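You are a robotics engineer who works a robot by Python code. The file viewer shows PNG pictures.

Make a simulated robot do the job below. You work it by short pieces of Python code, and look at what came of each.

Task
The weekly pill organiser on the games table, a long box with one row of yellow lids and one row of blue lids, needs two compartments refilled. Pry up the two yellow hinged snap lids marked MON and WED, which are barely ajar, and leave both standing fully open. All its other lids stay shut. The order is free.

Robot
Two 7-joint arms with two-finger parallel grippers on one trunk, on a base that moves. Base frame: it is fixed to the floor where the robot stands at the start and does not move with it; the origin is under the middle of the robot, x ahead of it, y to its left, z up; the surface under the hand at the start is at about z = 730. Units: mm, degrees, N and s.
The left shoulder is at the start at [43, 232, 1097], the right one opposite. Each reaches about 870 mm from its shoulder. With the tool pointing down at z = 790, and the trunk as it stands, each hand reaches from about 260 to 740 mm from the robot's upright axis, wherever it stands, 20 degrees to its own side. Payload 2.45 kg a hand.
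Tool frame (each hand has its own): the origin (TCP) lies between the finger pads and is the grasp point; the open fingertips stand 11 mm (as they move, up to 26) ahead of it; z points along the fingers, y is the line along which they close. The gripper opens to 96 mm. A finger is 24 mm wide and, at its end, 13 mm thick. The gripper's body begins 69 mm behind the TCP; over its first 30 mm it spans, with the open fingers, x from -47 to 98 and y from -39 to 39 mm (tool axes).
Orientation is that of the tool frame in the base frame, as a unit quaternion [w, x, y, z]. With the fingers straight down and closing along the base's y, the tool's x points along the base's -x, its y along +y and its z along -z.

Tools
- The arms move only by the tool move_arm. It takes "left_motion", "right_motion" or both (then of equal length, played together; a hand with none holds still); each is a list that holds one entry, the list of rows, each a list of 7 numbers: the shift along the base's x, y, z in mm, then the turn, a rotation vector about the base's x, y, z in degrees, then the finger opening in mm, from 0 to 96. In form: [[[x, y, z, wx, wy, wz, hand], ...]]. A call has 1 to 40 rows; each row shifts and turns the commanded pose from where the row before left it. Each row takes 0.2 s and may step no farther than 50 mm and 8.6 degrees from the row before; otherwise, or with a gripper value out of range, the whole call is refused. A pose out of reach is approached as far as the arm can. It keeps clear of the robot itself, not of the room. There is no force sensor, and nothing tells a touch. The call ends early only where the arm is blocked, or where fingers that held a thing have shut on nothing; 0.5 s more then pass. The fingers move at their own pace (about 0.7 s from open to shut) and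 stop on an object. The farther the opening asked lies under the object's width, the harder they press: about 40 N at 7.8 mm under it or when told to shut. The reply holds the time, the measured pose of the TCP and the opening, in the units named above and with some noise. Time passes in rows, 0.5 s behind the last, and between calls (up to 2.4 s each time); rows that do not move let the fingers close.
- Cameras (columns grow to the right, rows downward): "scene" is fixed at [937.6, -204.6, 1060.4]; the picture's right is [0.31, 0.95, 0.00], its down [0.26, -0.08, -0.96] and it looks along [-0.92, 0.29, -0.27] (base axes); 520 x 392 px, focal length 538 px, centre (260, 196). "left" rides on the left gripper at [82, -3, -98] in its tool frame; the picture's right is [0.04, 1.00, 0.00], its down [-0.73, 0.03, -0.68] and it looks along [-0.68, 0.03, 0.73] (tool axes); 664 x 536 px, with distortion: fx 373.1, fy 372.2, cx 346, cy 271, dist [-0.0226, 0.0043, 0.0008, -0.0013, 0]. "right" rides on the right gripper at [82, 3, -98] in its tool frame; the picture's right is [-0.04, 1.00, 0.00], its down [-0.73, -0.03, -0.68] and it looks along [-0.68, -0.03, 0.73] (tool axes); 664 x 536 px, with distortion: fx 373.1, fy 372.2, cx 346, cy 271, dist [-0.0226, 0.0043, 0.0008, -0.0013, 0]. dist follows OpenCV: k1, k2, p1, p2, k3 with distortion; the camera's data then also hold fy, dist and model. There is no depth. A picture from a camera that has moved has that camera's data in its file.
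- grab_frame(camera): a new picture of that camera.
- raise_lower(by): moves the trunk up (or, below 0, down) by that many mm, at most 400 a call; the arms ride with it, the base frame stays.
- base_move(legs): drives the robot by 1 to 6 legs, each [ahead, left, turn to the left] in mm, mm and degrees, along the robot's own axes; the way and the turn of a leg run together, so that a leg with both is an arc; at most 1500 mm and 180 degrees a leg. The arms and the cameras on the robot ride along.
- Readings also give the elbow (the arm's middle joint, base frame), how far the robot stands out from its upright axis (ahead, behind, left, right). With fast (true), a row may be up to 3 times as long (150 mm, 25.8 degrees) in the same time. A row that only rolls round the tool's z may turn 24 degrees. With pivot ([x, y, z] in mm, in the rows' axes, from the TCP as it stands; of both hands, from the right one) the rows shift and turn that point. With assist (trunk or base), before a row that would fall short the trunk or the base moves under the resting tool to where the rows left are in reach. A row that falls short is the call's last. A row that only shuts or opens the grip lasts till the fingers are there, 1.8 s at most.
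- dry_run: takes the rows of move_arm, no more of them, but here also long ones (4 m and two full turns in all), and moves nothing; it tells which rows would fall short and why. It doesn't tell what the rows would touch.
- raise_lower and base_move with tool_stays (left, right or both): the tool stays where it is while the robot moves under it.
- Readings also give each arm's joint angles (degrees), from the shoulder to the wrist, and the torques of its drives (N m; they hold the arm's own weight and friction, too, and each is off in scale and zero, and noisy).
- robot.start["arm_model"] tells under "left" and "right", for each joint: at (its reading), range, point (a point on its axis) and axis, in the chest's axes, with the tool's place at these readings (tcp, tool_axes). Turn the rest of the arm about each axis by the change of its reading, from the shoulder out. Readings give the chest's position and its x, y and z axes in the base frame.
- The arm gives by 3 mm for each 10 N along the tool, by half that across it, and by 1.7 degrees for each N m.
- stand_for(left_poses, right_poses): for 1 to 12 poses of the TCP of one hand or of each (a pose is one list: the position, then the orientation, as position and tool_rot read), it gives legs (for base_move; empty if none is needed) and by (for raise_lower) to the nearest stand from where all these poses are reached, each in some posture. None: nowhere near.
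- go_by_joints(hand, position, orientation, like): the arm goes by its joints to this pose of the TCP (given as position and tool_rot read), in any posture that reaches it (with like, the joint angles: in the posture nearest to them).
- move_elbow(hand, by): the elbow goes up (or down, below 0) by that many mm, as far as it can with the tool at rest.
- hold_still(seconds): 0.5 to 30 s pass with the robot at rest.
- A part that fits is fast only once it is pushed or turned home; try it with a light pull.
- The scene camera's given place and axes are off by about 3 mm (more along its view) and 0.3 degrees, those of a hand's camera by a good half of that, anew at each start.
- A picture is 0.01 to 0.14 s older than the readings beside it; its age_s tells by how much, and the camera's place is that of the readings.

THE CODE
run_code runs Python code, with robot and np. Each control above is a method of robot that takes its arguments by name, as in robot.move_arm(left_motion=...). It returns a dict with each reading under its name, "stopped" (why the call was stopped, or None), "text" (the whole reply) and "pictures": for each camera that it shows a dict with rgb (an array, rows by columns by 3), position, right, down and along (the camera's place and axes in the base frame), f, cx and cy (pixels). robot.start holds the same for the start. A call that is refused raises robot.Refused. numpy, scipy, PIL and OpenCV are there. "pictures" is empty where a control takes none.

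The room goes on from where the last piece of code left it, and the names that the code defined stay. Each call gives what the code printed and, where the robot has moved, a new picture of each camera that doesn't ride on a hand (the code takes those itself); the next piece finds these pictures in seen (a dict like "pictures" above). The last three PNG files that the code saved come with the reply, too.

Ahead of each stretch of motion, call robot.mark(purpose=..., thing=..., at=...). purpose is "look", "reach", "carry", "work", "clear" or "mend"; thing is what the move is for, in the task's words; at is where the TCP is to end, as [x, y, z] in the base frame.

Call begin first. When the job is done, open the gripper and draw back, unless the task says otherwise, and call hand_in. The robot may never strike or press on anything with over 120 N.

Request:
begin()

```text
The code runs in /workdir/runs/start0.
time_s: 0.0
left_position: [432.8, 128.5, 947.1]
left_tool_rot: [-0.001, 0.0, 1.0, 0.001]
left_opening: 96.0
left_joint angles: [78.9, 33.8, -58.6, 115.5, 85.4, -115.3, 76.6]
left_joint torques: [15.48, 0.61, 8.54, 1.26, -0.19, -0.09, 0.2]
left_elbow: [331.2, 400.8, 1025.1]
right_position: [337.2, -181.4, 970.3]
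right_tool_rot: [-0.001, 0.0, 1.0, 0.0]
right_opening: 96.1
right_joint angles: [79.2, 46.5, -53.2, 135.8, -80.8, 115.2, -92.4]
right_joint torques: [18.2, -3.0, 6.84, -1.58, 0.22, -0.12, 0.14]
right_elbow: [291.9, -463.0, 1040.9]
trunk travel left (down, up): [-266.0, 301.0]
robot x, y, heading: [0.4, 2.1, 0.1]
stands out: [481.0, 276.0, 478.0, 542.0]
chest position: [26.9, -0.3, 1098.5]
chest axes: [[0.9937, 0.0, -0.112], [0.0, 1.0, 0.0004], [0.112, -0.0004, 0.9937]]
at 0 s; pictures: scene
```

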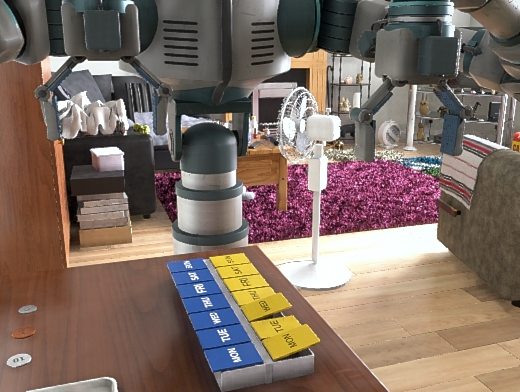

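```python
from PIL import Image
import json
print({k:v for k,v in robot.start.items() if k not in('pictures','text')})
pics={}
for c in ['scene','left','right']:
    r=robot.grab_frame(camera=c)
    p=r['pictures'][c]; pics[c]=p
    print(c,{k:v for k,v in p.items() if k!='rgb'})
    im=Image.fromarray(p['rgb'])
    if c=='scene': im=im.crop((130,220,370,392)).resize((1200,860),Image.LANCZOS)
    else: im=im.resize((im.width*2,im.height*2),Image.LANCZOS)
    im.save(c+'0.png')
```

```text
{'stopped': None, 'time_s': 0.0, 'left_position': [432.8, 128.5, 947.1], 'left_tool_rot': [-0.001, 0.0, 1.0, 0.001], 'left_opening': 96.0, 'left_joint angles': [78.9, 33.8, -58.6, 115.5, 85.4, -115.3, 76.6], 'left_joint torques': [15.48, 0.61, 8.54, 1.26, -0.19, -0.09, 0.2], 'left_elbow': [331.2, 400.8, 1025.1], 'right_position': [337.2, -181.4, 970.3], 'right_tool_rot': [-0.001, 0.0, 1.0, 0.0], 'right_opening': 96.1, 'right_joint angles': [79.2, 46.5, -53.2, 135.8, -80.8, 115.2, -92.4], 'right_joint torques': [18.2, -3.0, 6.84, -1.58, 0.22, -0.12, 0.14], 'right_elbow': [291.9, -463.0, 1040.9], 'trunk travel left (down, up)': [-266.0, 301.0], 'robot x, y, heading': [0.4, 2.1, 0.1], 'stands out': [481.0, 276.0, 478.0, 542.0], 'chest position': [26.9, -0.3, 1098.5], 'chest axes': [[0.9937, 0.0, -0.112], [0.0, 1.0, 0.0004], [0.112, -0.0004, 0.9937]], 'arm_model': {'left': {'at': [78.92, 33.84, -58.59, 115.5, 85.42, -115.3, 76.62], 'range': [[-66.0, 170.0], [-23.0, 147.0], [-147.0, 147.0], [2.0, 144.0], [-164.0, 164.0], [-115.0, 115.0], [-172.0, 172.0]], 'point': [[15.2, 161.8, 0.8], [15.2, 232.8, 0.8], [99.2, 290.1, -15.3], [312.4, 402.4, -40.0], [358.3, 319.2, 6.7], [392.4, 129.8, 103.4], [398.8, 129.8, 48.8]], 'axis': [[0.0, -1.0, 0.0004], [0.1879, 0.0004, 0.9822], [-0.8158, -0.5568, 0.1563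], [0.1246, -0.4332, -0.8926], [-0.1586, 0.8794, -0.4489], [-0.9664, -0.2315, -0.112], [-0.1152, 0.0003, 0.9933]], 'slides': [False, False, False, False, False, False, False], 'tcp': [416.2, 129.7, -101.8], 'tool_axes': [[-0.9933, 0.0, -0.1152], [0.0, 1.0, -0.0003], [0.1152, -0.0003, -0.9933]]}, 'right': {'at': [79.23, 46.46, -53.24, 135.77, -80.77, 115.17, -92.45], 'range': [[-66.0, 170.0], [-23.0, 147.0], [-147.0, 147.0], [2.0, 144.0], [-164.0, 164.0], [-115.0, 115.0], [-172.0, 172.0]], 'point': [[15.2, -161.0, 0.9], [15.2, -232.0, 1.0], [84.9, -306.6, -12.0], [268.3, -464.0, -27.5], [296.4, -375.6, 23.6], [294.1, -180.8, 115.4], [300.5, -180.8, 60.7]], 'axis': [[0.0, -1.0, 0.0004], [-0.1828, -0.0004, -0.9832], [0.6772, -0.725, -0.1256], [-0.2801, -0.4119, 0.8671], [-0.0107, 0.9046, 0.4262], [-0.9924, 0.0426, -0.1153], [0.1154, -0.0007, -0.9933]], 'slides': [False, False, False, False, False, False, False], 'tcp': [318.0, -180.9, -89.8], 'tool_axes': [[-0.9933, -0.0001, -0.1154], [0.0, 1.0, -0.0007], [0.1154, -0.0007, -0.9933]]}}}
scene {'position': array([ 937.6, -204.6, 1060.4]), 'right': array([0.3051, 0.9523, 0.    ]), 'down': array([ 0.2616, -0.0838, -0.9615]), 'along': array([-0.9157,  0.2933, -0.2747]), 'f': 538.5, 'cx': 260.0, 'cy': 196.0, 'age_s': 0.089}
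left {'position': array([ 350.1,  123.7, 1044.2]), 'right': array([-3.850e-02,  9.993e-01,  8.000e-04]), 'down': array([0.7343, 0.0278, 0.6783]), 'along': array([ 0.6778,  0.0267, -0.7348]), 'f': 373.1, 'cx': 346.0, 'cy': 271.0, 'fy': 372.2, 'dist': array([-0.0226,  0.0043,  0.0008, -0.0013,  0.    ]), 'model': 'radial', 'age_s': 0.042}
right {'position': array([ 256.2, -178. , 1069.1]), 'right': array([0.0391, 0.9992, 0.0011]), 'down': array([ 0.7339, -0.0295,  0.6786]), 'along': array([ 0.6782, -0.0257, -0.7345]), 'f': 373.1, 'cx': 346.0, 'cy': 271.0, 'fy': 372.2, 'dist': array([-0.0226,  0.0043,  0.0008, -0.0013,  0.    ]), 'model': 'radial', 'age_s': 0.022}
at 0 s; pictures: scene0.png, left0.png, right0.png
```

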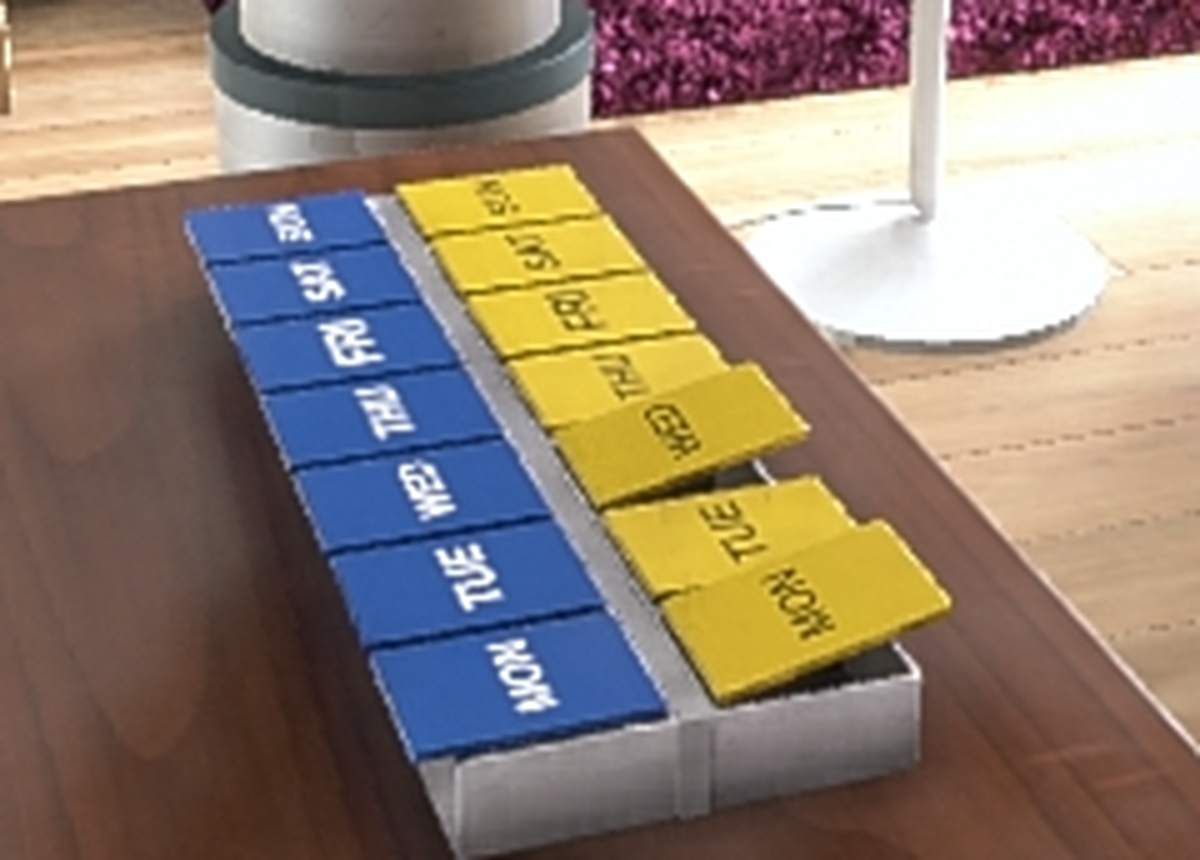

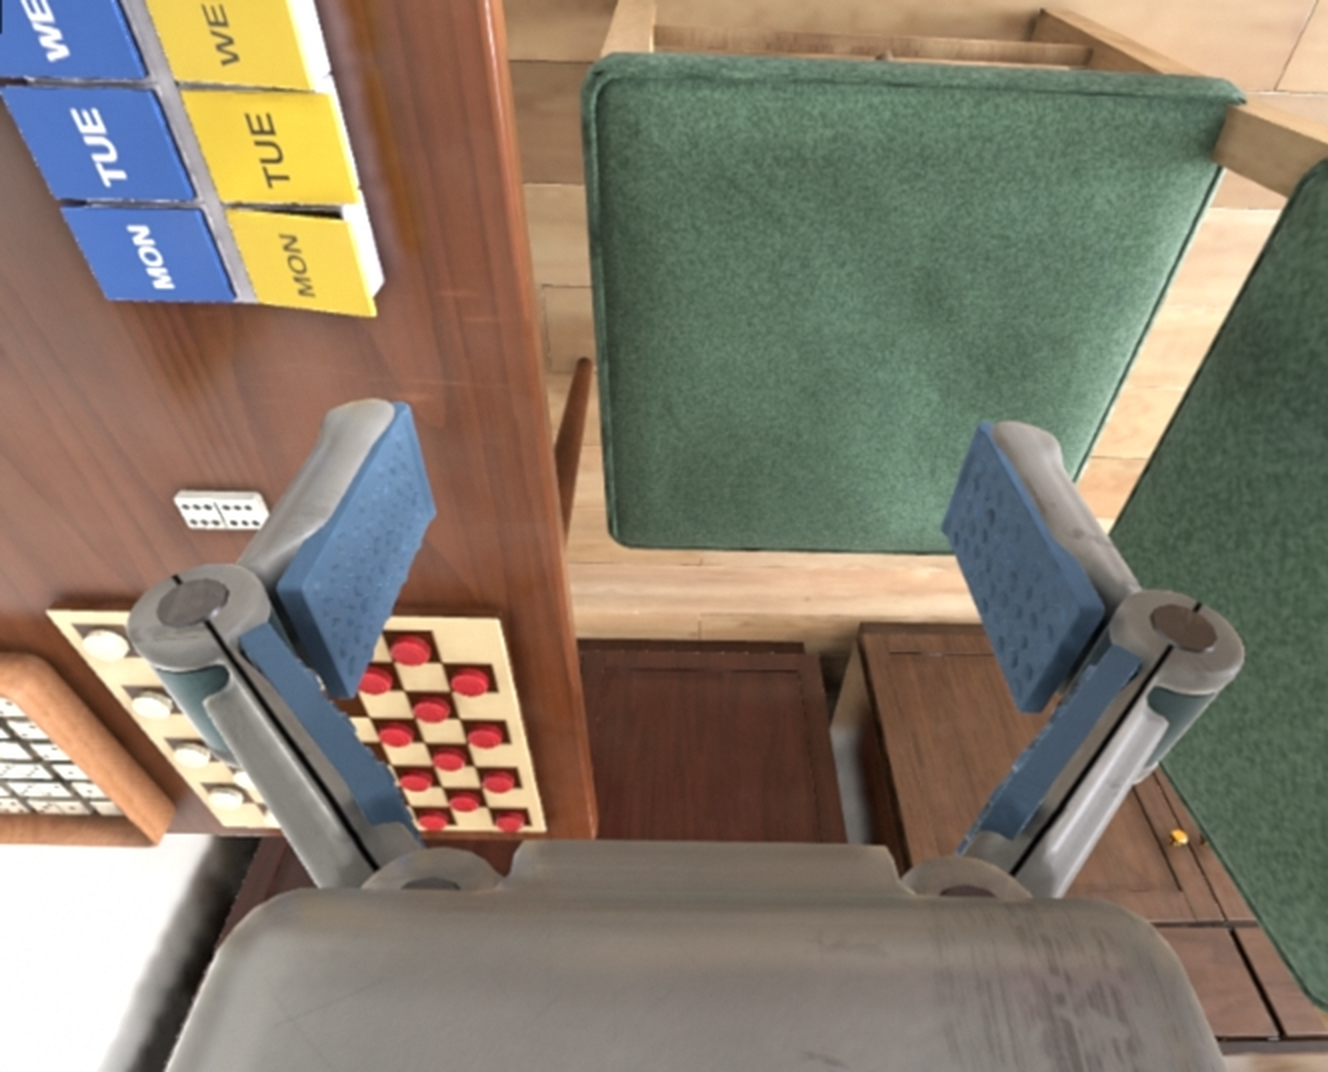

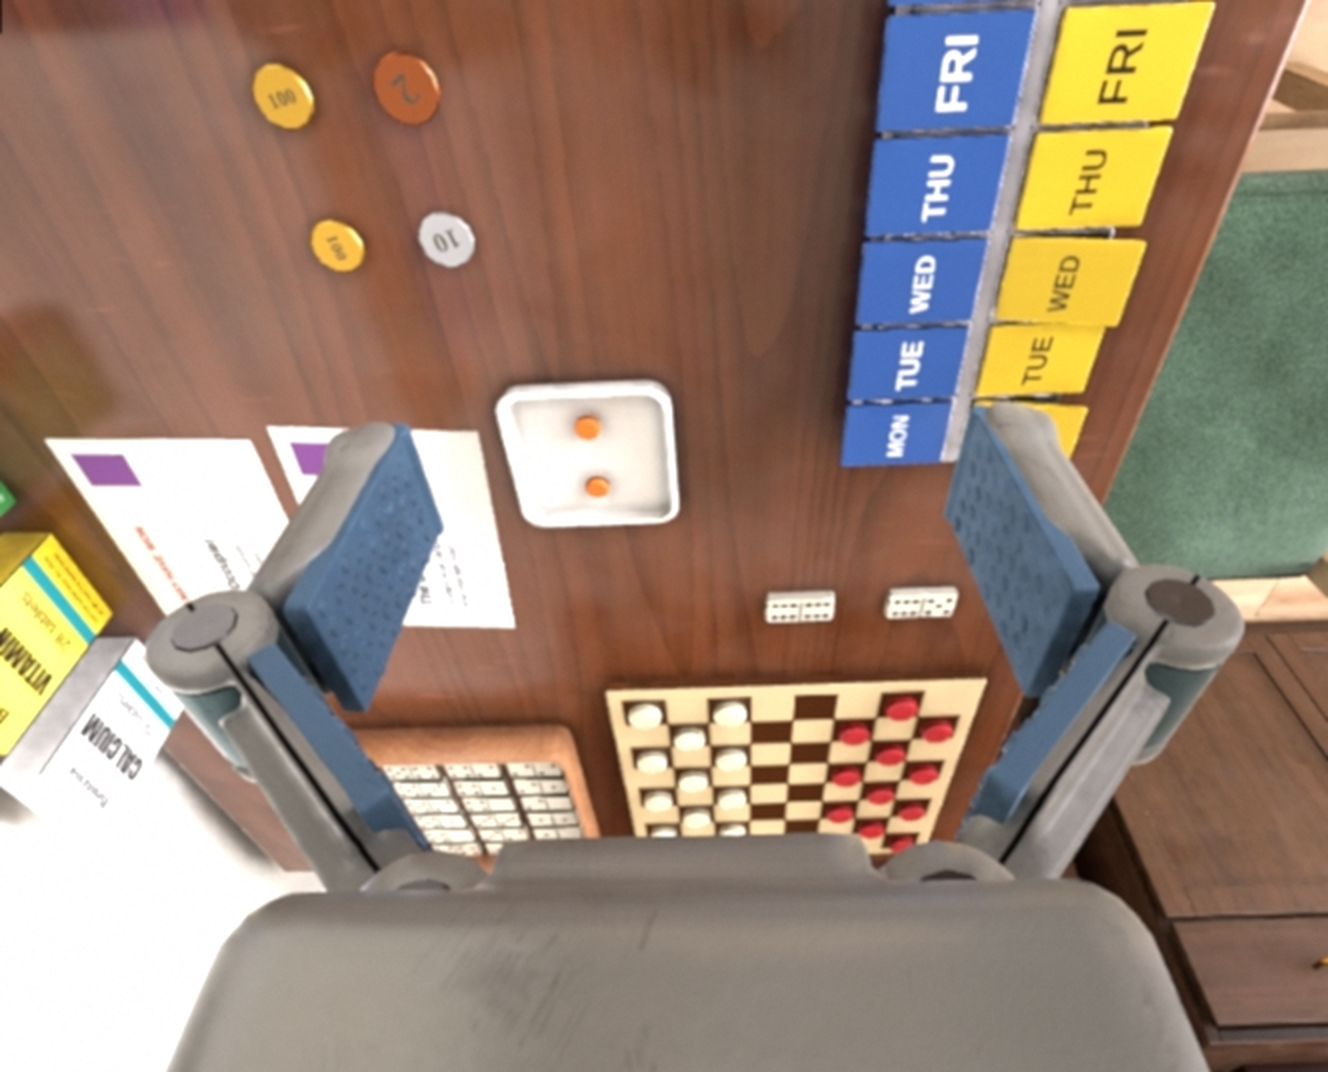

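```python
import cv2
from PIL import ImageDraw
def zoom(p,box,s,name,grid=10,pts=None):
    im=Image.fromarray(p['rgb']).crop(box); im=im.resize((im.width*s,im.height*s),Image.BICUBIC)
    d=ImageDraw.Draw(im)
    for x in range((box[0]//grid+1)*grid,box[2],grid):
        X=(x-box[0]+.5)*s; d.line([X,0,X,8],fill=(0,255,0)); d.text((X-8,10),str(x),fill=(0,255,0))
        for y in range((box[1]//grid+1)*grid,box[3],grid):
            Y=(y-box[1]+.5)*s; d.ellipse([X-1,Y-1,X+1,Y+1],fill=(0,255,0))
    for y in range((box[1]//grid+1)*grid,box[3],grid):
        Y=(y-box[1]+.5)*s; d.text((2,Y-5),str(y),fill=(0,255,0))
    if pts is not None:
        for (x,y) in pts:
            X=(x-box[0]+.5)*s;Y=(y-box[1]+.5)*s; d.ellipse([X-3,Y-3,X+3,Y+3],outline=(255,0,0))
    im.save(name)
def ray(p,uv):
    K=np.array([[p['f'],0,p['cx']],[0,p.get('fy',p['f']),p['cy']],[0,0,1.]])
    n=cv2.undistortPoints(np.array([[uv]],float),K,np.array(p.get('dist',np.zeros(5)),float))[0,0]
    d=n[0]*np.array(p['right'])+n[1]*np.array(p['down'])+np.array(p['along'])
    return np.array(p['position'],float),d/np.linalg.norm(d)
def proj(p,X):
    X=np.atleast_2d(X)-p['position']
    c=np.c_[X@p['right'],X@p['down'],X@p['along']]
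    K=np.array([[p['f'],0,p['cx']],[0,p.get('fy',p['f']),p['cy']],[0,0,1.]])
    return cv2.projectPoints(c,np.zeros(3),np.zeros(3),K,np.array(p.get('dist',np.zeros(5)),float))[0][:,0]
def tri(obs):
    A=np.zeros((3,3));b=np.zeros(3)
    for p,uv in obs:
        o,d=ray(p,uv);M=np.eye(3)-np.outer(d,d);A+=M;b+=M@o
    X=np.linalg.solve(A,b)
    return X,[np.round(proj(p,X)[0]-uv,1) for p,uv in obs]
def onz(p,uv,z):
    o,d=ray(p,uv);return o+d*(z-o[2])/d[2]
zoom(pics['scene'],(195,275,335,392),9,'a.png')
zoom(pics['left'],(0,0,210,175),6,'b.png')
zoom(pics['right'],(410,0,620,245),5,'c.png')
```

```text
at 0 s; pictures: a.png, b.png, c.png
```

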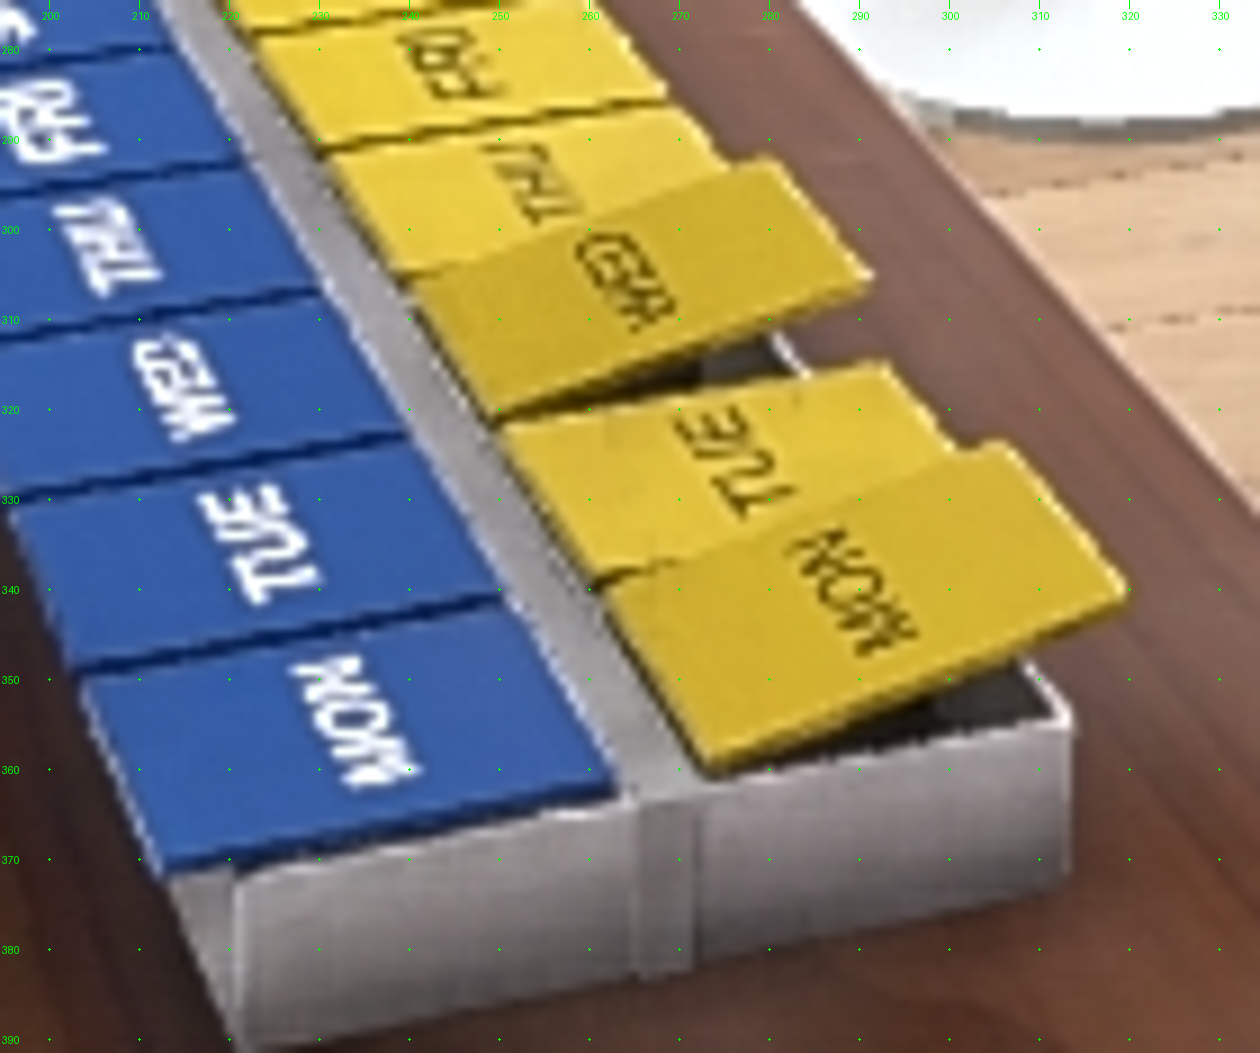

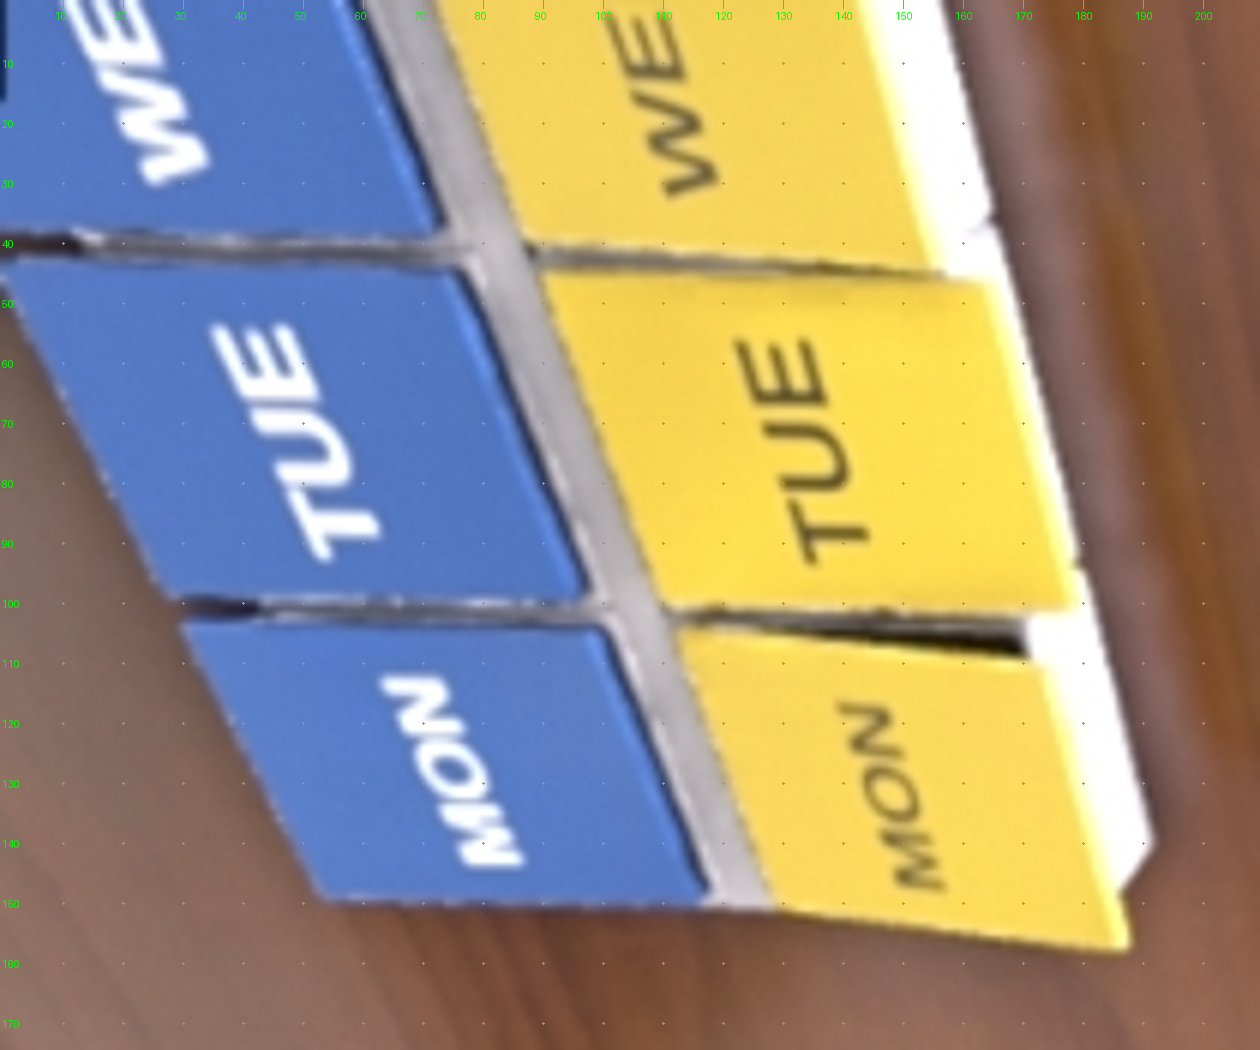

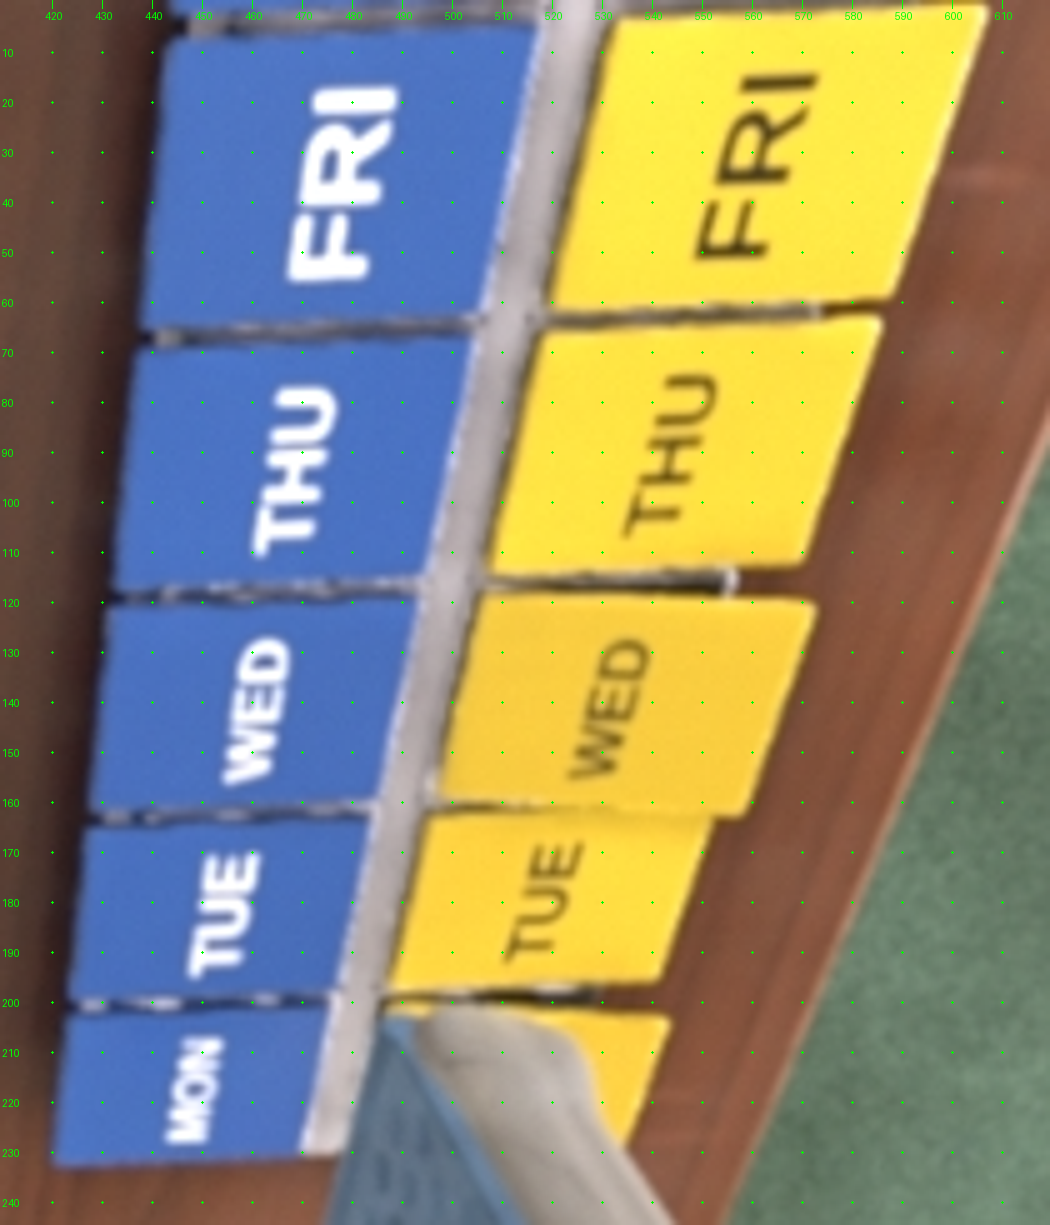

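```python
S,L,R=pics['scene'],pics['left'],pics['right']
pts={
'blueMON out far':[(S,(212.5,370)),(L,(53.5,149.5)),(R,(420,232.5))],
'blueMON in far':[(S,(262.5,360.5)),(L,(116,150.3)),(R,(469.5,230.5))],
'blueMON out near':[(S,(204,350.5)),(L,(29.5,103.5)),(R,(422.5,202.5))],
'blueTUE out far':[(S,(203,348)),(L,(27.5,98.7)),(R,(423,199.5))],
'blueTUE in near':[(S,(240,323.8)),(L,(74.3,44)),(R,(483,163))],
'yMON in far':[(S,(273.3,358.7)),(L,(129,151))],
'yMON tip far':[(S,(319.7,339.5)),(L,(185.5,158))],
'yMON tip near':[(S,(306.3,323.3)),(L,(170.5,109)),(R,(543.5,203))],
'yMON in near':[(S,(262,340)),(L,(112.3,104)),(R,(486,200.5))],
'yTUE tip near':[(S,(293,314.6)),(L,(162.5,46.7))],
'yTUE tip far':[(L,(177,101)),(R,(541.3,195.5))],
'yTUE in near':[(S,(250,322.2)),(L,(89.7,44.5)),(R,(495,162.5))],
'yWED tip far':[(S,(291.3,305)),(L,(154,44.5)),(R,(558.2,162.7))],
'yWED tip near':[(S,(280.5,291.8)),(R,(573,119.7))],
'yWED in far':[(S,(249.2,319.8)),(L,(87.5,39.7)),(R,(496.5,159.5))],
'yWED in near':[(S,(240,306)),(R,(506,118))],
'yTHU tip near':[(S,(269.7,286.3)),(R,(586,62.5))],
'yFRI tip far':[(S,(268.6,285)),(R,(588,59))],
'body bottom far':[(S,(313.3,371.5)),(L,(191.5,140.5))],
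}
for k,o in pts.items():
    X,e=tri(o);print(k,np.round(X,1),e)
for uv in [(313.5,354.5),(221,371.5),(265,363.5),(272,362)]:
    print(uv,[np.round(onz(S,uv,z),1) for z in (750,753,756)])
for uv in [(313.3,371.5),(221,391),(256.5,245.3),(388,391)]:
    print(uv,np.round(onz(S,uv,730),1))
for uv in [(244,253),(209,257),(166.5,262.7)]:
    print(uv,np.round(onz(S,uv,757),1))
for uv in [(252,5),(298,415)]:
    print(uv,np.round(onz(L,uv,730),1))
```

```text
blueMON out far [ 491.4 -109.7  756.2] [array([ 0.1, -0.2]), array([-0.1,  2. ]), array([ 0. , -1.5])]
blueMON in far [490.6 -58.6 756.1] [array([ 0.2, -0.3]), array([-0.1,  2.1]), array([-0.1, -1.6])]
blueMON out near [ 455.  -110.4  755.9] [array([-0. , -0.1]), array([-0.1,  2.3]), array([ 0.3, -1.6])]
blueTUE out far [ 451.3 -110.3  756.3] [array([0.3, 0.1]), array([-0.9,  2.2]), array([ 0.4, -1.7])]
blueTUE in near [414.4 -59.7 755.9] [array([0.7, 0.1]), array([-1.3,  3.1]), array([ 0.4, -2.5])]
yMON in far [489.7 -47.5 755.3] [array([-0.4, -0.1]), array([0.5, 0.2])]
yMON tip far [488.6   2.8 767.2] [array([-0.7, -0.2]), array([0.9, 0.4])]
yMON tip near [452.5   2.  767.3] [array([-1.5, -0.7]), array([2.5, 3.2]), array([ 0.1, -1.5])]
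yMON in near [454.3 -48.  756. ] [array([-0.5,  0.1]), array([-0.2,  3.2]), array([ 1.1, -2.2])]
yTUE tip near [412.7   2.8 756.7] [array([-0.8, -0.3]), array([1.5, 0.7])]
yTUE tip far [449.1   2.6 759. ] [array([-0.4,  2.5]), array([ 0.7, -1.8])]
yTUE in near [414.4 -48.7 756.1] [array([0.1, 0. ]), array([-0.5,  3.1]), array([ 0.8, -2.2])]
yWED tip far [410.6   1.7 768.2] [array([-0.5, -0.3]), array([1. , 3.3]), array([ 0.5, -1.9])]
yWED tip near [375.    1.6 767.8] [array([-0.2,  0.1]), array([0.3, 0.1])]
yWED in far [411.1 -48.4 757.3] [array([0.3, 0.1]), array([-0.9,  2.8]), array([ 0.7, -2.1])]
yWED in near [375.9 -49.6 757.6] [array([ 0.1, -0.1]), array([-0.3, -0. ])]
yTHU tip near [335.4   1.5 757.4] [array([ 0. , -0.1]), array([-0.2,  0. ])]
yFRI tip far [332.8   1.2 758.3] [array([ 0.2, -0.2]), array([-0.7, -0.1])]
body bottom far [489.8  -3.7 731.6] [array([-0.6, -0.2]), array([0.7, 0.3])]
(313.5, 354.5) [array([487.7,  -2.4, 750. ]), array([492. ,  -4.4, 753. ]), array([496.4,  -6.3, 756. ])]
(221, 371.5) [array([ 487.6, -100.6,  750. ]), array([ 491.9, -101.6,  753. ]), array([ 496.3, -102.6,  756. ])]
(265, 363.5) [array([487.8, -55.2, 750. ]), array([492.1, -56.7, 753. ]), array([496.5, -58.1, 756. ])]
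(272, 362) [array([487.4, -47.7, 750. ]), array([491.8, -49.2, 753. ]), array([496.1, -50.7, 756. ])]
(313.3, 371.5) [488.   -2.2 730. ]
(221, 391) [ 490.4 -101.7  730. ]
(256.5, 245.3) [123.5  49.9 730. ]
(388, 391) [540.6  55.  730. ]
(244, 253) [214.6   1.8 757. ]
(209, 257) [214.  -51.5 757. ]
(166.5, 262.7) [ 216.2 -114.   757. ]
(252, 5) [390.1  60.3 730. ]
(298, 415) [994.4  63.  730. ]
at 0 s; pictures: none, as the robot has not moved
```

```python
from scipy.spatial.transform import Rotation as Rot, Slerp
for uv in [(298,30),(620,48),(310,272),(555,270)]:
    print(uv,np.round(onz(L,uv,470),1))
for uv in [(655,85),(560,265),(664,505)]:
    print(uv,[np.round(onz(L,uv,z)) for z in (550,650,800)])
def q2R(q): return Rot.from_quat([q[1],q[2],q[3],q[0]])
def R2q(r):
    q=r.as_quat();return [q[3],q[0],q[1],q[2]]
def toolR(a,yaw=0.7):
    c,s=np.cos(np.radians(a)),np.sin(np.radians(a))
    M=np.array([[0,-s,c],[-1,0,0],[0,-c,-s]]).T
    return Rot.from_euler('z',yaw,degrees=True)*Rot.from_matrix(M)
p0=np.array(robot.start['left_position']);R0=q2R(robot.start['left_tool_rot'])
def path(p0,R0,p1,R1,n,g0,g1):
    t=np.linspace(0,1,n+1); s=0.5*t+0.5*(3*t**2-2*t**3)
    rv=(R1*R0.inv()).as_rotvec(degrees=True)
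    return [[*((p1-p0)*(s[i+1]-s[i])),*(rv*(s[i+1]-s[i])),float(g0+(g1-g0)*min(1,(i+1)/6))] for i in range(n)]
for a in (25,30,35):
    rows=path(p0,R0,np.array([393,55,778.]),toolR(a),17,96,0)
    print(a,max(np.linalg.norm(r[3:6]) for r in rows))
    ex=[[0,-35,-17,0,0,0,0],[0,-20,35,0,0,0,0],[0,-45,0,0,0,0,0],[78,80,-25,0,0,0,0],[0,-15,-10,0,0,0,0],[0,-20,35,0,0,0,0],[0,-45,0,0,0,0,0]]
    r=robot.dry_run(left_motion=[[list(map(float,x)) for x in rows+ex]]);print(r['text'])
```

```text
(298, 30) [448.6  64.9 470. ]
(620, 48) [449.6 503.3 470. ]
(310, 272) [885.5  69.2 470. ]
(555, 270) [860.  584.9 470. ]
(655, 85) [array([473., 517., 550.]), array([448., 437., 650.]), array([411., 318., 800.])]
(560, 265) [array([777., 525., 550.]), array([690., 444., 650.]), array([561., 322., 800.])]
(664, 505) [array([2195., 1640.,  550.]), array([1822., 1333.,  650.]), array([1262.,  873.,  800.])]
25 7.884327318273353
every row is in reach
30 7.7167956825756265
every row is in reach
35 7.559149607725932
every row is in reach
at 0 s; pictures: scene
```

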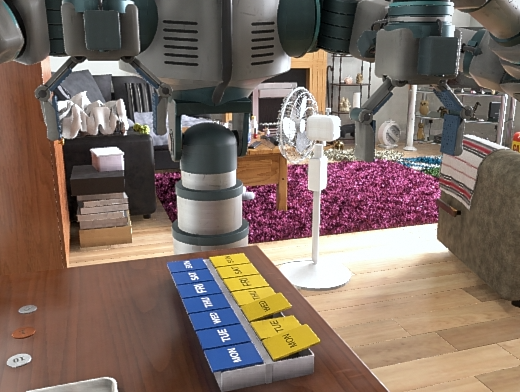

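```python
A=25
goal=np.array([392.7,50,766.])
robot.mark(purpose="reach",thing="yellow WED lid",at=goal.tolist())
rows=path(p0,R0,goal,toolR(A),16,96,0)
print(max(np.linalg.norm(r[3:6]) for r in rows))
def F(rows): return [[[float(v) for v in x] for x in rows]]
last=robot.move_arm(left_motion=F(rows));print(last['text'])
cmd=goal.copy()
def look():
    return [robot.grab_frame(camera=c)['pictures'][c] for c in('scene','left','right')]
S1,L1,R1=look()
zoom(S1,(195,240,395,392),6,'a.png')
zoom(L1,(0,0,664,536),2,'b.png',grid=50)
zoom(R1,(410,0,664,245),5,'c.png')
```

```text
8.356702530258527
time_s: 4.5
left_position: [393.3, 50.1, 767.1]
left_tool_rot: [0.377, 0.6, -0.594, 0.38]
left_opening: 0.2
left_joint angles: [35.0, 48.6, -55.9, 112.2, 103.9, -42.6, 116.9]
left_joint torques: [10.34, 4.38, 7.86, 6.01, 0.42, 0.57, 0.22]
left_elbow: [174.6, 471.8, 891.2]
right_position: [337.3, -181.1, 970.3]
right_tool_rot: [-0.001, 0.0, 1.0, 0.0]
right_opening: 96.1
right_joint angles: [79.3, 46.4, -53.2, 135.6, -80.7, 115.2, -92.6]
right_joint torques: [18.6, -2.53, 6.48, -1.04, 0.1, -0.1, 0.1]
right_elbow: [291.9, -463.0, 1040.9]
left joints allow a turn about the tool's z of: [290.0, -100.0]
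trunk travel left (down, up): [-266.0, 301.0]
robot x, y, heading: [0.4, 2.1, 0.1]
stands out: [448.0, 276.0, 552.0, 542.0]
chest position: [27.4, -0.8, 1095.9]
chest axes: [[0.9937, 0.0, -0.1123], [0.0, 1.0, -0.0001], [0.1123, 0.0001, 0.9937]]
at 4 s; pictures: scene, a.png, b.png, c.png
```

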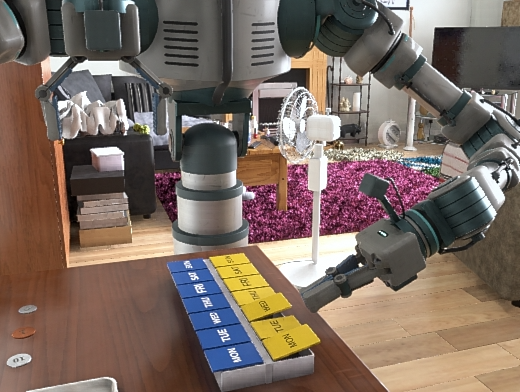

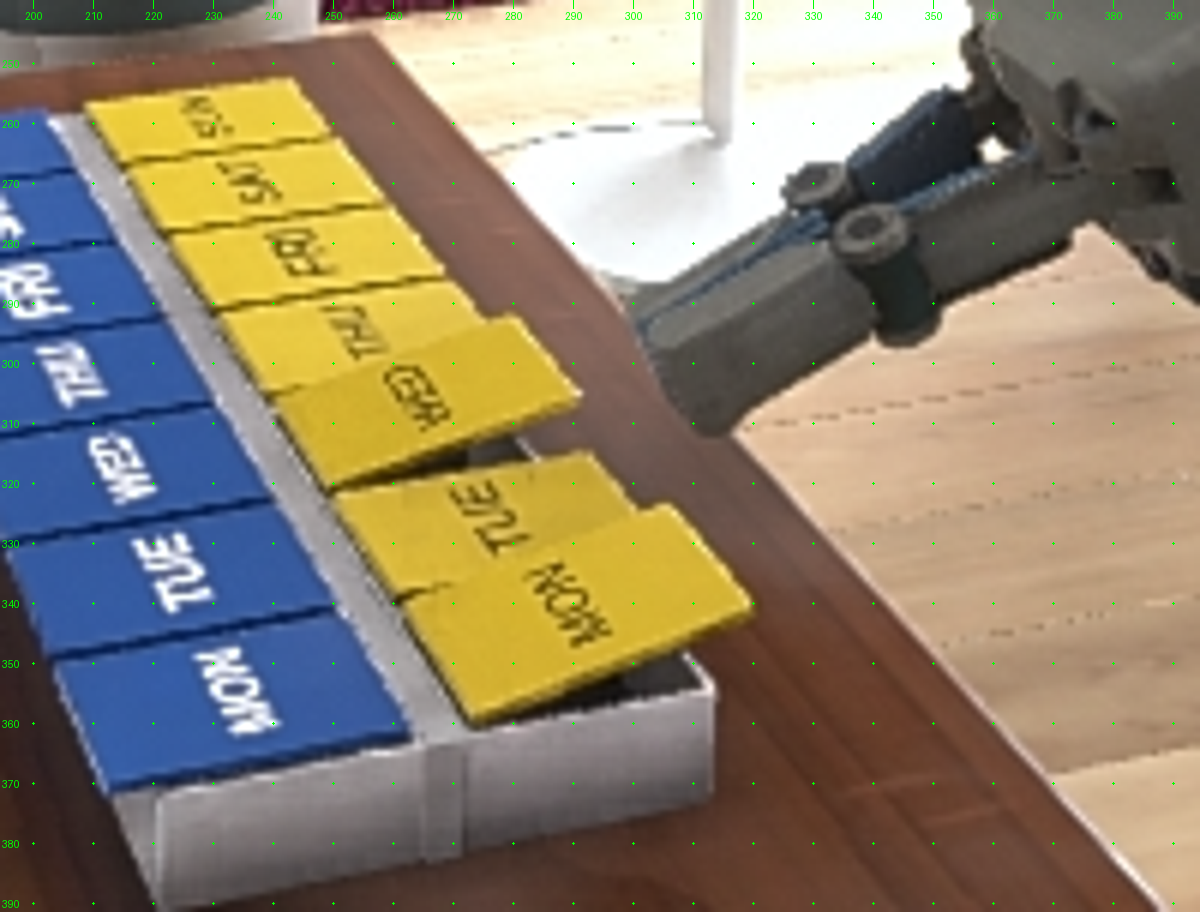

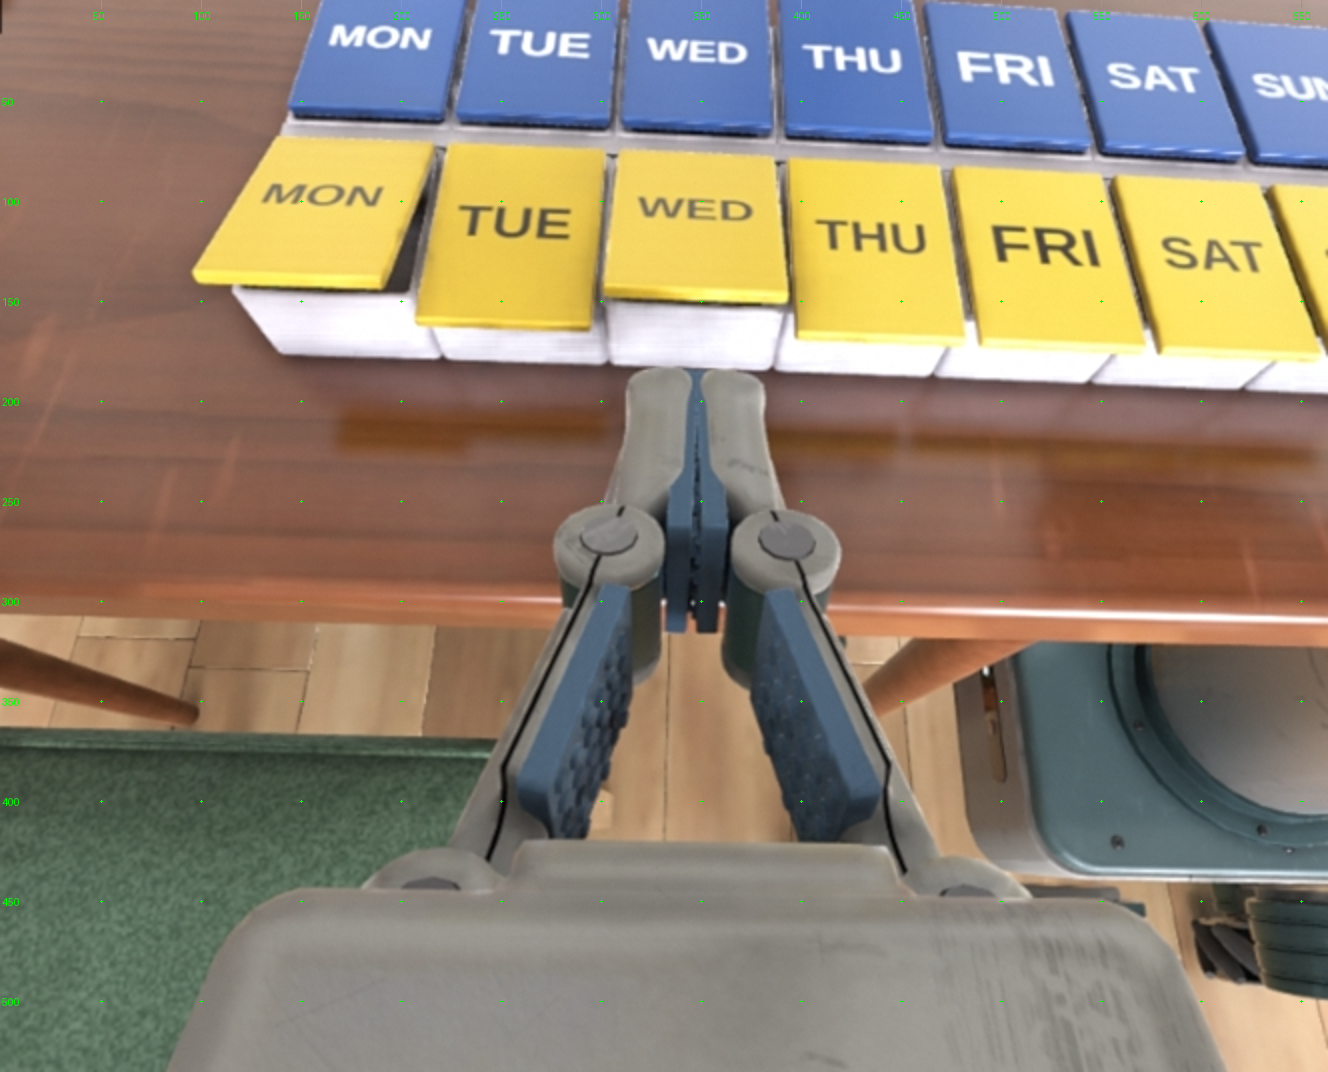

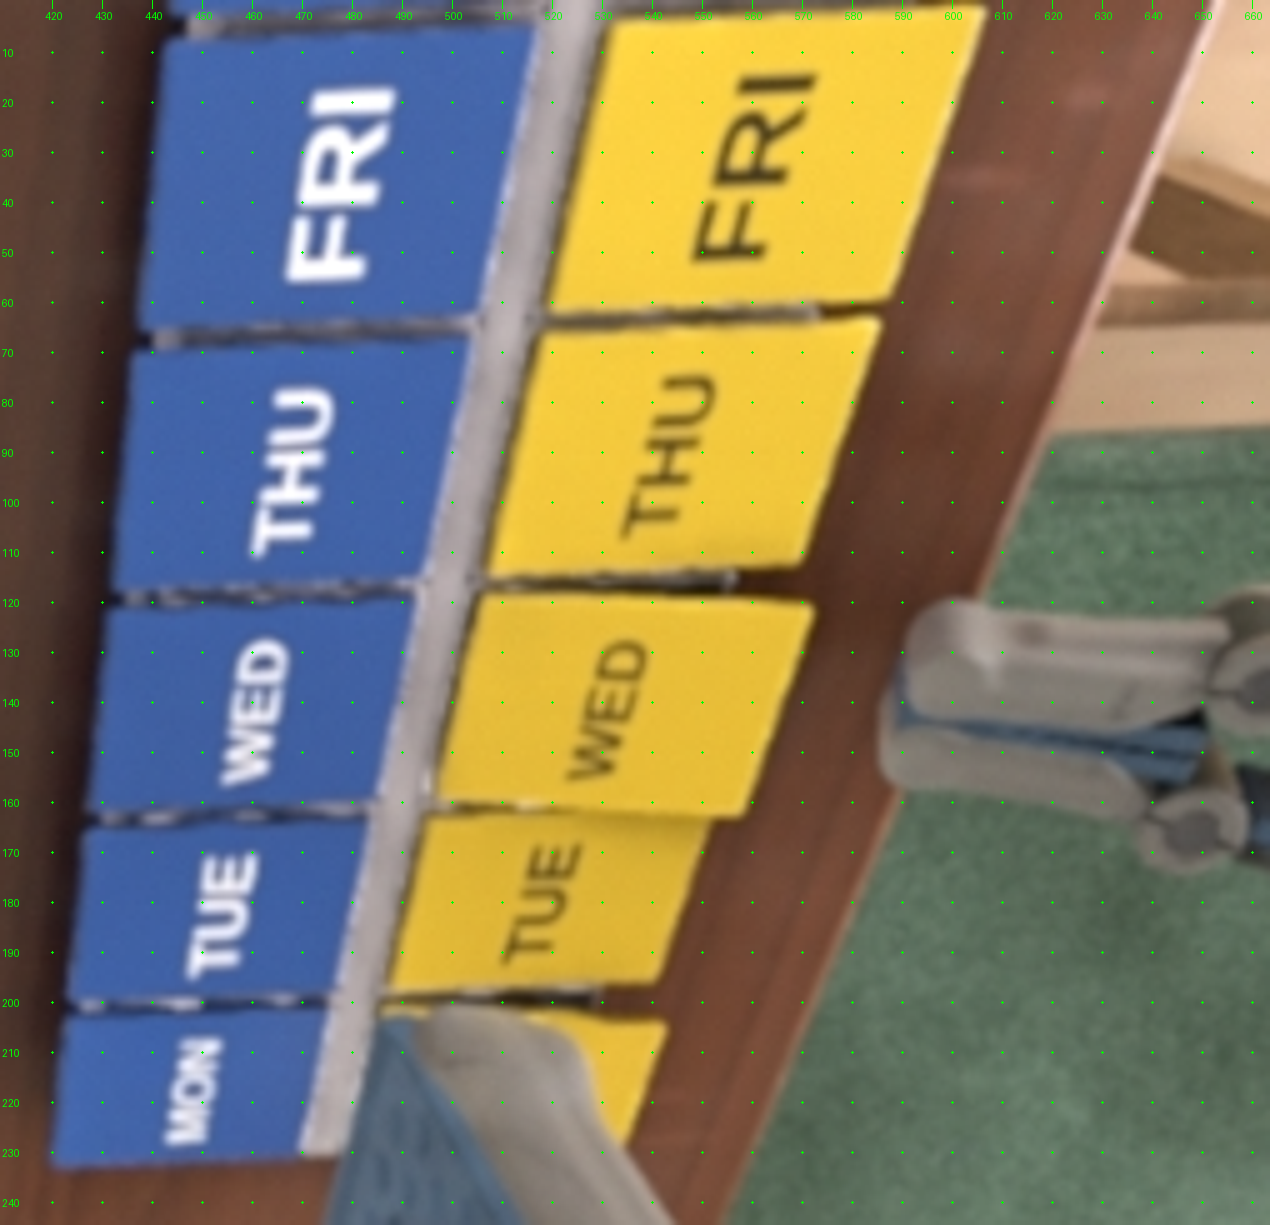

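```python
pts={
'tip top':[(S1,(300.5,294.5)),(L1,(348,185)),(R1,(588,142))],
'WED tip far top':[(S1,(291.3,305)),(L1,(302,141)),(R1,(558,162.7))],
'WED tip near top':[(S1,(280.5,291.8)),(L1,(393.5,144.5)),(R1,(572.6,119.9))],
'WED in far':[(S1,(249.2,319.8)),(L1,(308.5,74)),(R1,(496.3,159.5))],
'WED in near':[(S1,(240,306)),(L1,(387,77.5)),(R1,(505.8,118))],
'MON tip near':[(S1,(306.3,323.3)),(L1,(188,137.5)),(R1,(543,203.5))],
'MON tip far':[(S1,(319.7,339.5)),(L1,(95.5,134.5))],
'TUE tip near':[(S1,(293,314.6)),(L1,(295,159))],
'body top far':[(S1,(313.5,354.5)),(L1,(115.5,143.5))],
'body bot far':[(S1,(313.3,371.5)),(L1,(140,176))],
}
for k,o in pts.items():
    X,e=tri(o);print(k,np.round(X,1),e)
X,_=tri(pts['tip top']);print(q2R(last['left_tool_rot']).inv().apply(X-last['left_position']))
zoom(L1,(270,110,430,230),8,'b.png')
```

```text
tip top [392.3  21.8 768.4] [array([0.5, 0.8]), array([-2.2, -4.8]), array([ 1.8, -1.9])]
WED tip far top [411.    2.5 767.5] [array([0.2, 0.3]), array([-2.8, -2.8]), array([ 0.8, -1.7])]
WED tip near top [374.4   2.1 767.2] [array([0. , 0.3]), array([-1.3, -1.7]), array([ 0.9, -1. ])]
WED in far [411.8 -48.1 756.6] [array([0.7, 0.9]), array([-1.1, -4.1]), array([ 0.5, -1.5])]
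WED in near [374.9 -48.6 756.2] [array([0.6, 0.5]), array([-1.5, -3.1]), array([ 0.4, -1.8])]
MON tip near [454.5   3.  766.7] [array([0.1, 0.5]), array([-0.5, -1.8]), array([ 0.5, -0.4])]
MON tip far [489.3   3.9 767. ] [array([0.6, 0.2]), array([ 1. , -1.3])]
TUE tip near [413.4   3.6 756.5] [array([0.1, 0.1]), array([ 0.2, -0.3])]
body top far [491.5  -3.8 752.4] [array([0.2, 0.1]), array([ 0.4, -0.6])]
body bot far [490.3  -2.6 731.4] [array([0.5, 0.2]), array([ 0.7, -1. ])]
[13.22469151  1.29329649 25.06817016]
at 4 s; pictures: b.png
```

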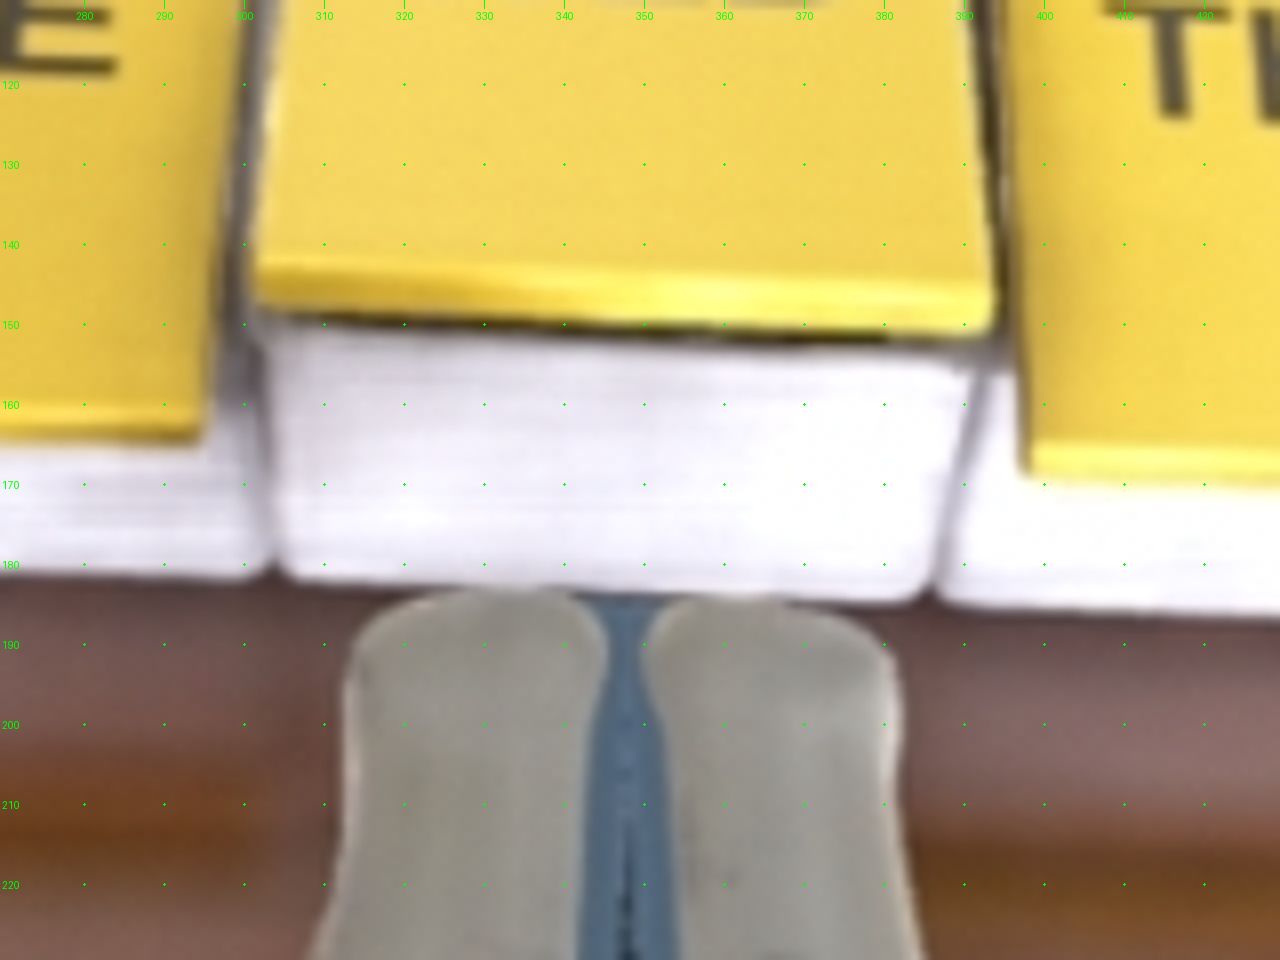

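```python
OFF=np.array([0,-28.2,2.0])
def tips(ps):
    global cmd,last
    rows=[]
    for p in ps:
        t=np.array(p,float)-OFF; rows.append([*(t-cmd),0,0,0,0]); cmd=t
    last=robot.move_arm(left_motion=F(rows))
    print(last['stopped'],last['time_s'],cmd.round(1),last['left_position'],last['left_tool_rot'],last['left_joint torques'])
def arc(x,hy,th,r): return [x,hy+r*np.cos(np.radians(th)),754.5+r*np.sin(np.radians(th))]
xw,hw=392.7,-48.3
robot.mark(purpose="work",thing="yellow WED lid",at=(np.array(arc(xw,hw,48,41))-OFF).tolist())
tips([[xw,15,762],[xw,5,759.5],[xw,-1,759.3],[xw,-3.5,760]]+[arc(xw,hw,t,r) for t,r in[(13,44.7),(20,44),(28,42.7),(38,41.5),(48,41)]])
def show():
    s,l,r=look()
    zoom(s,(175,240,375,392),6,'a.png')
    zoom(l,(0,0,664,400),2,'b.png',grid=50)
    zoom(r,(410,0,664,245),4,'c.png')
    return s,l,r
S2,L2,R2=show()
```

```text
None 6.7 [392.7   7.3 783. ] [391.7, 7.0, 784.0] [0.378, 0.6, -0.595, 0.38] [11.2, 3.44, 8.29, 6.65, 0.25, 0.72, 0.15]
at 7 s; pictures: scene, a.png, b.png, c.png
```

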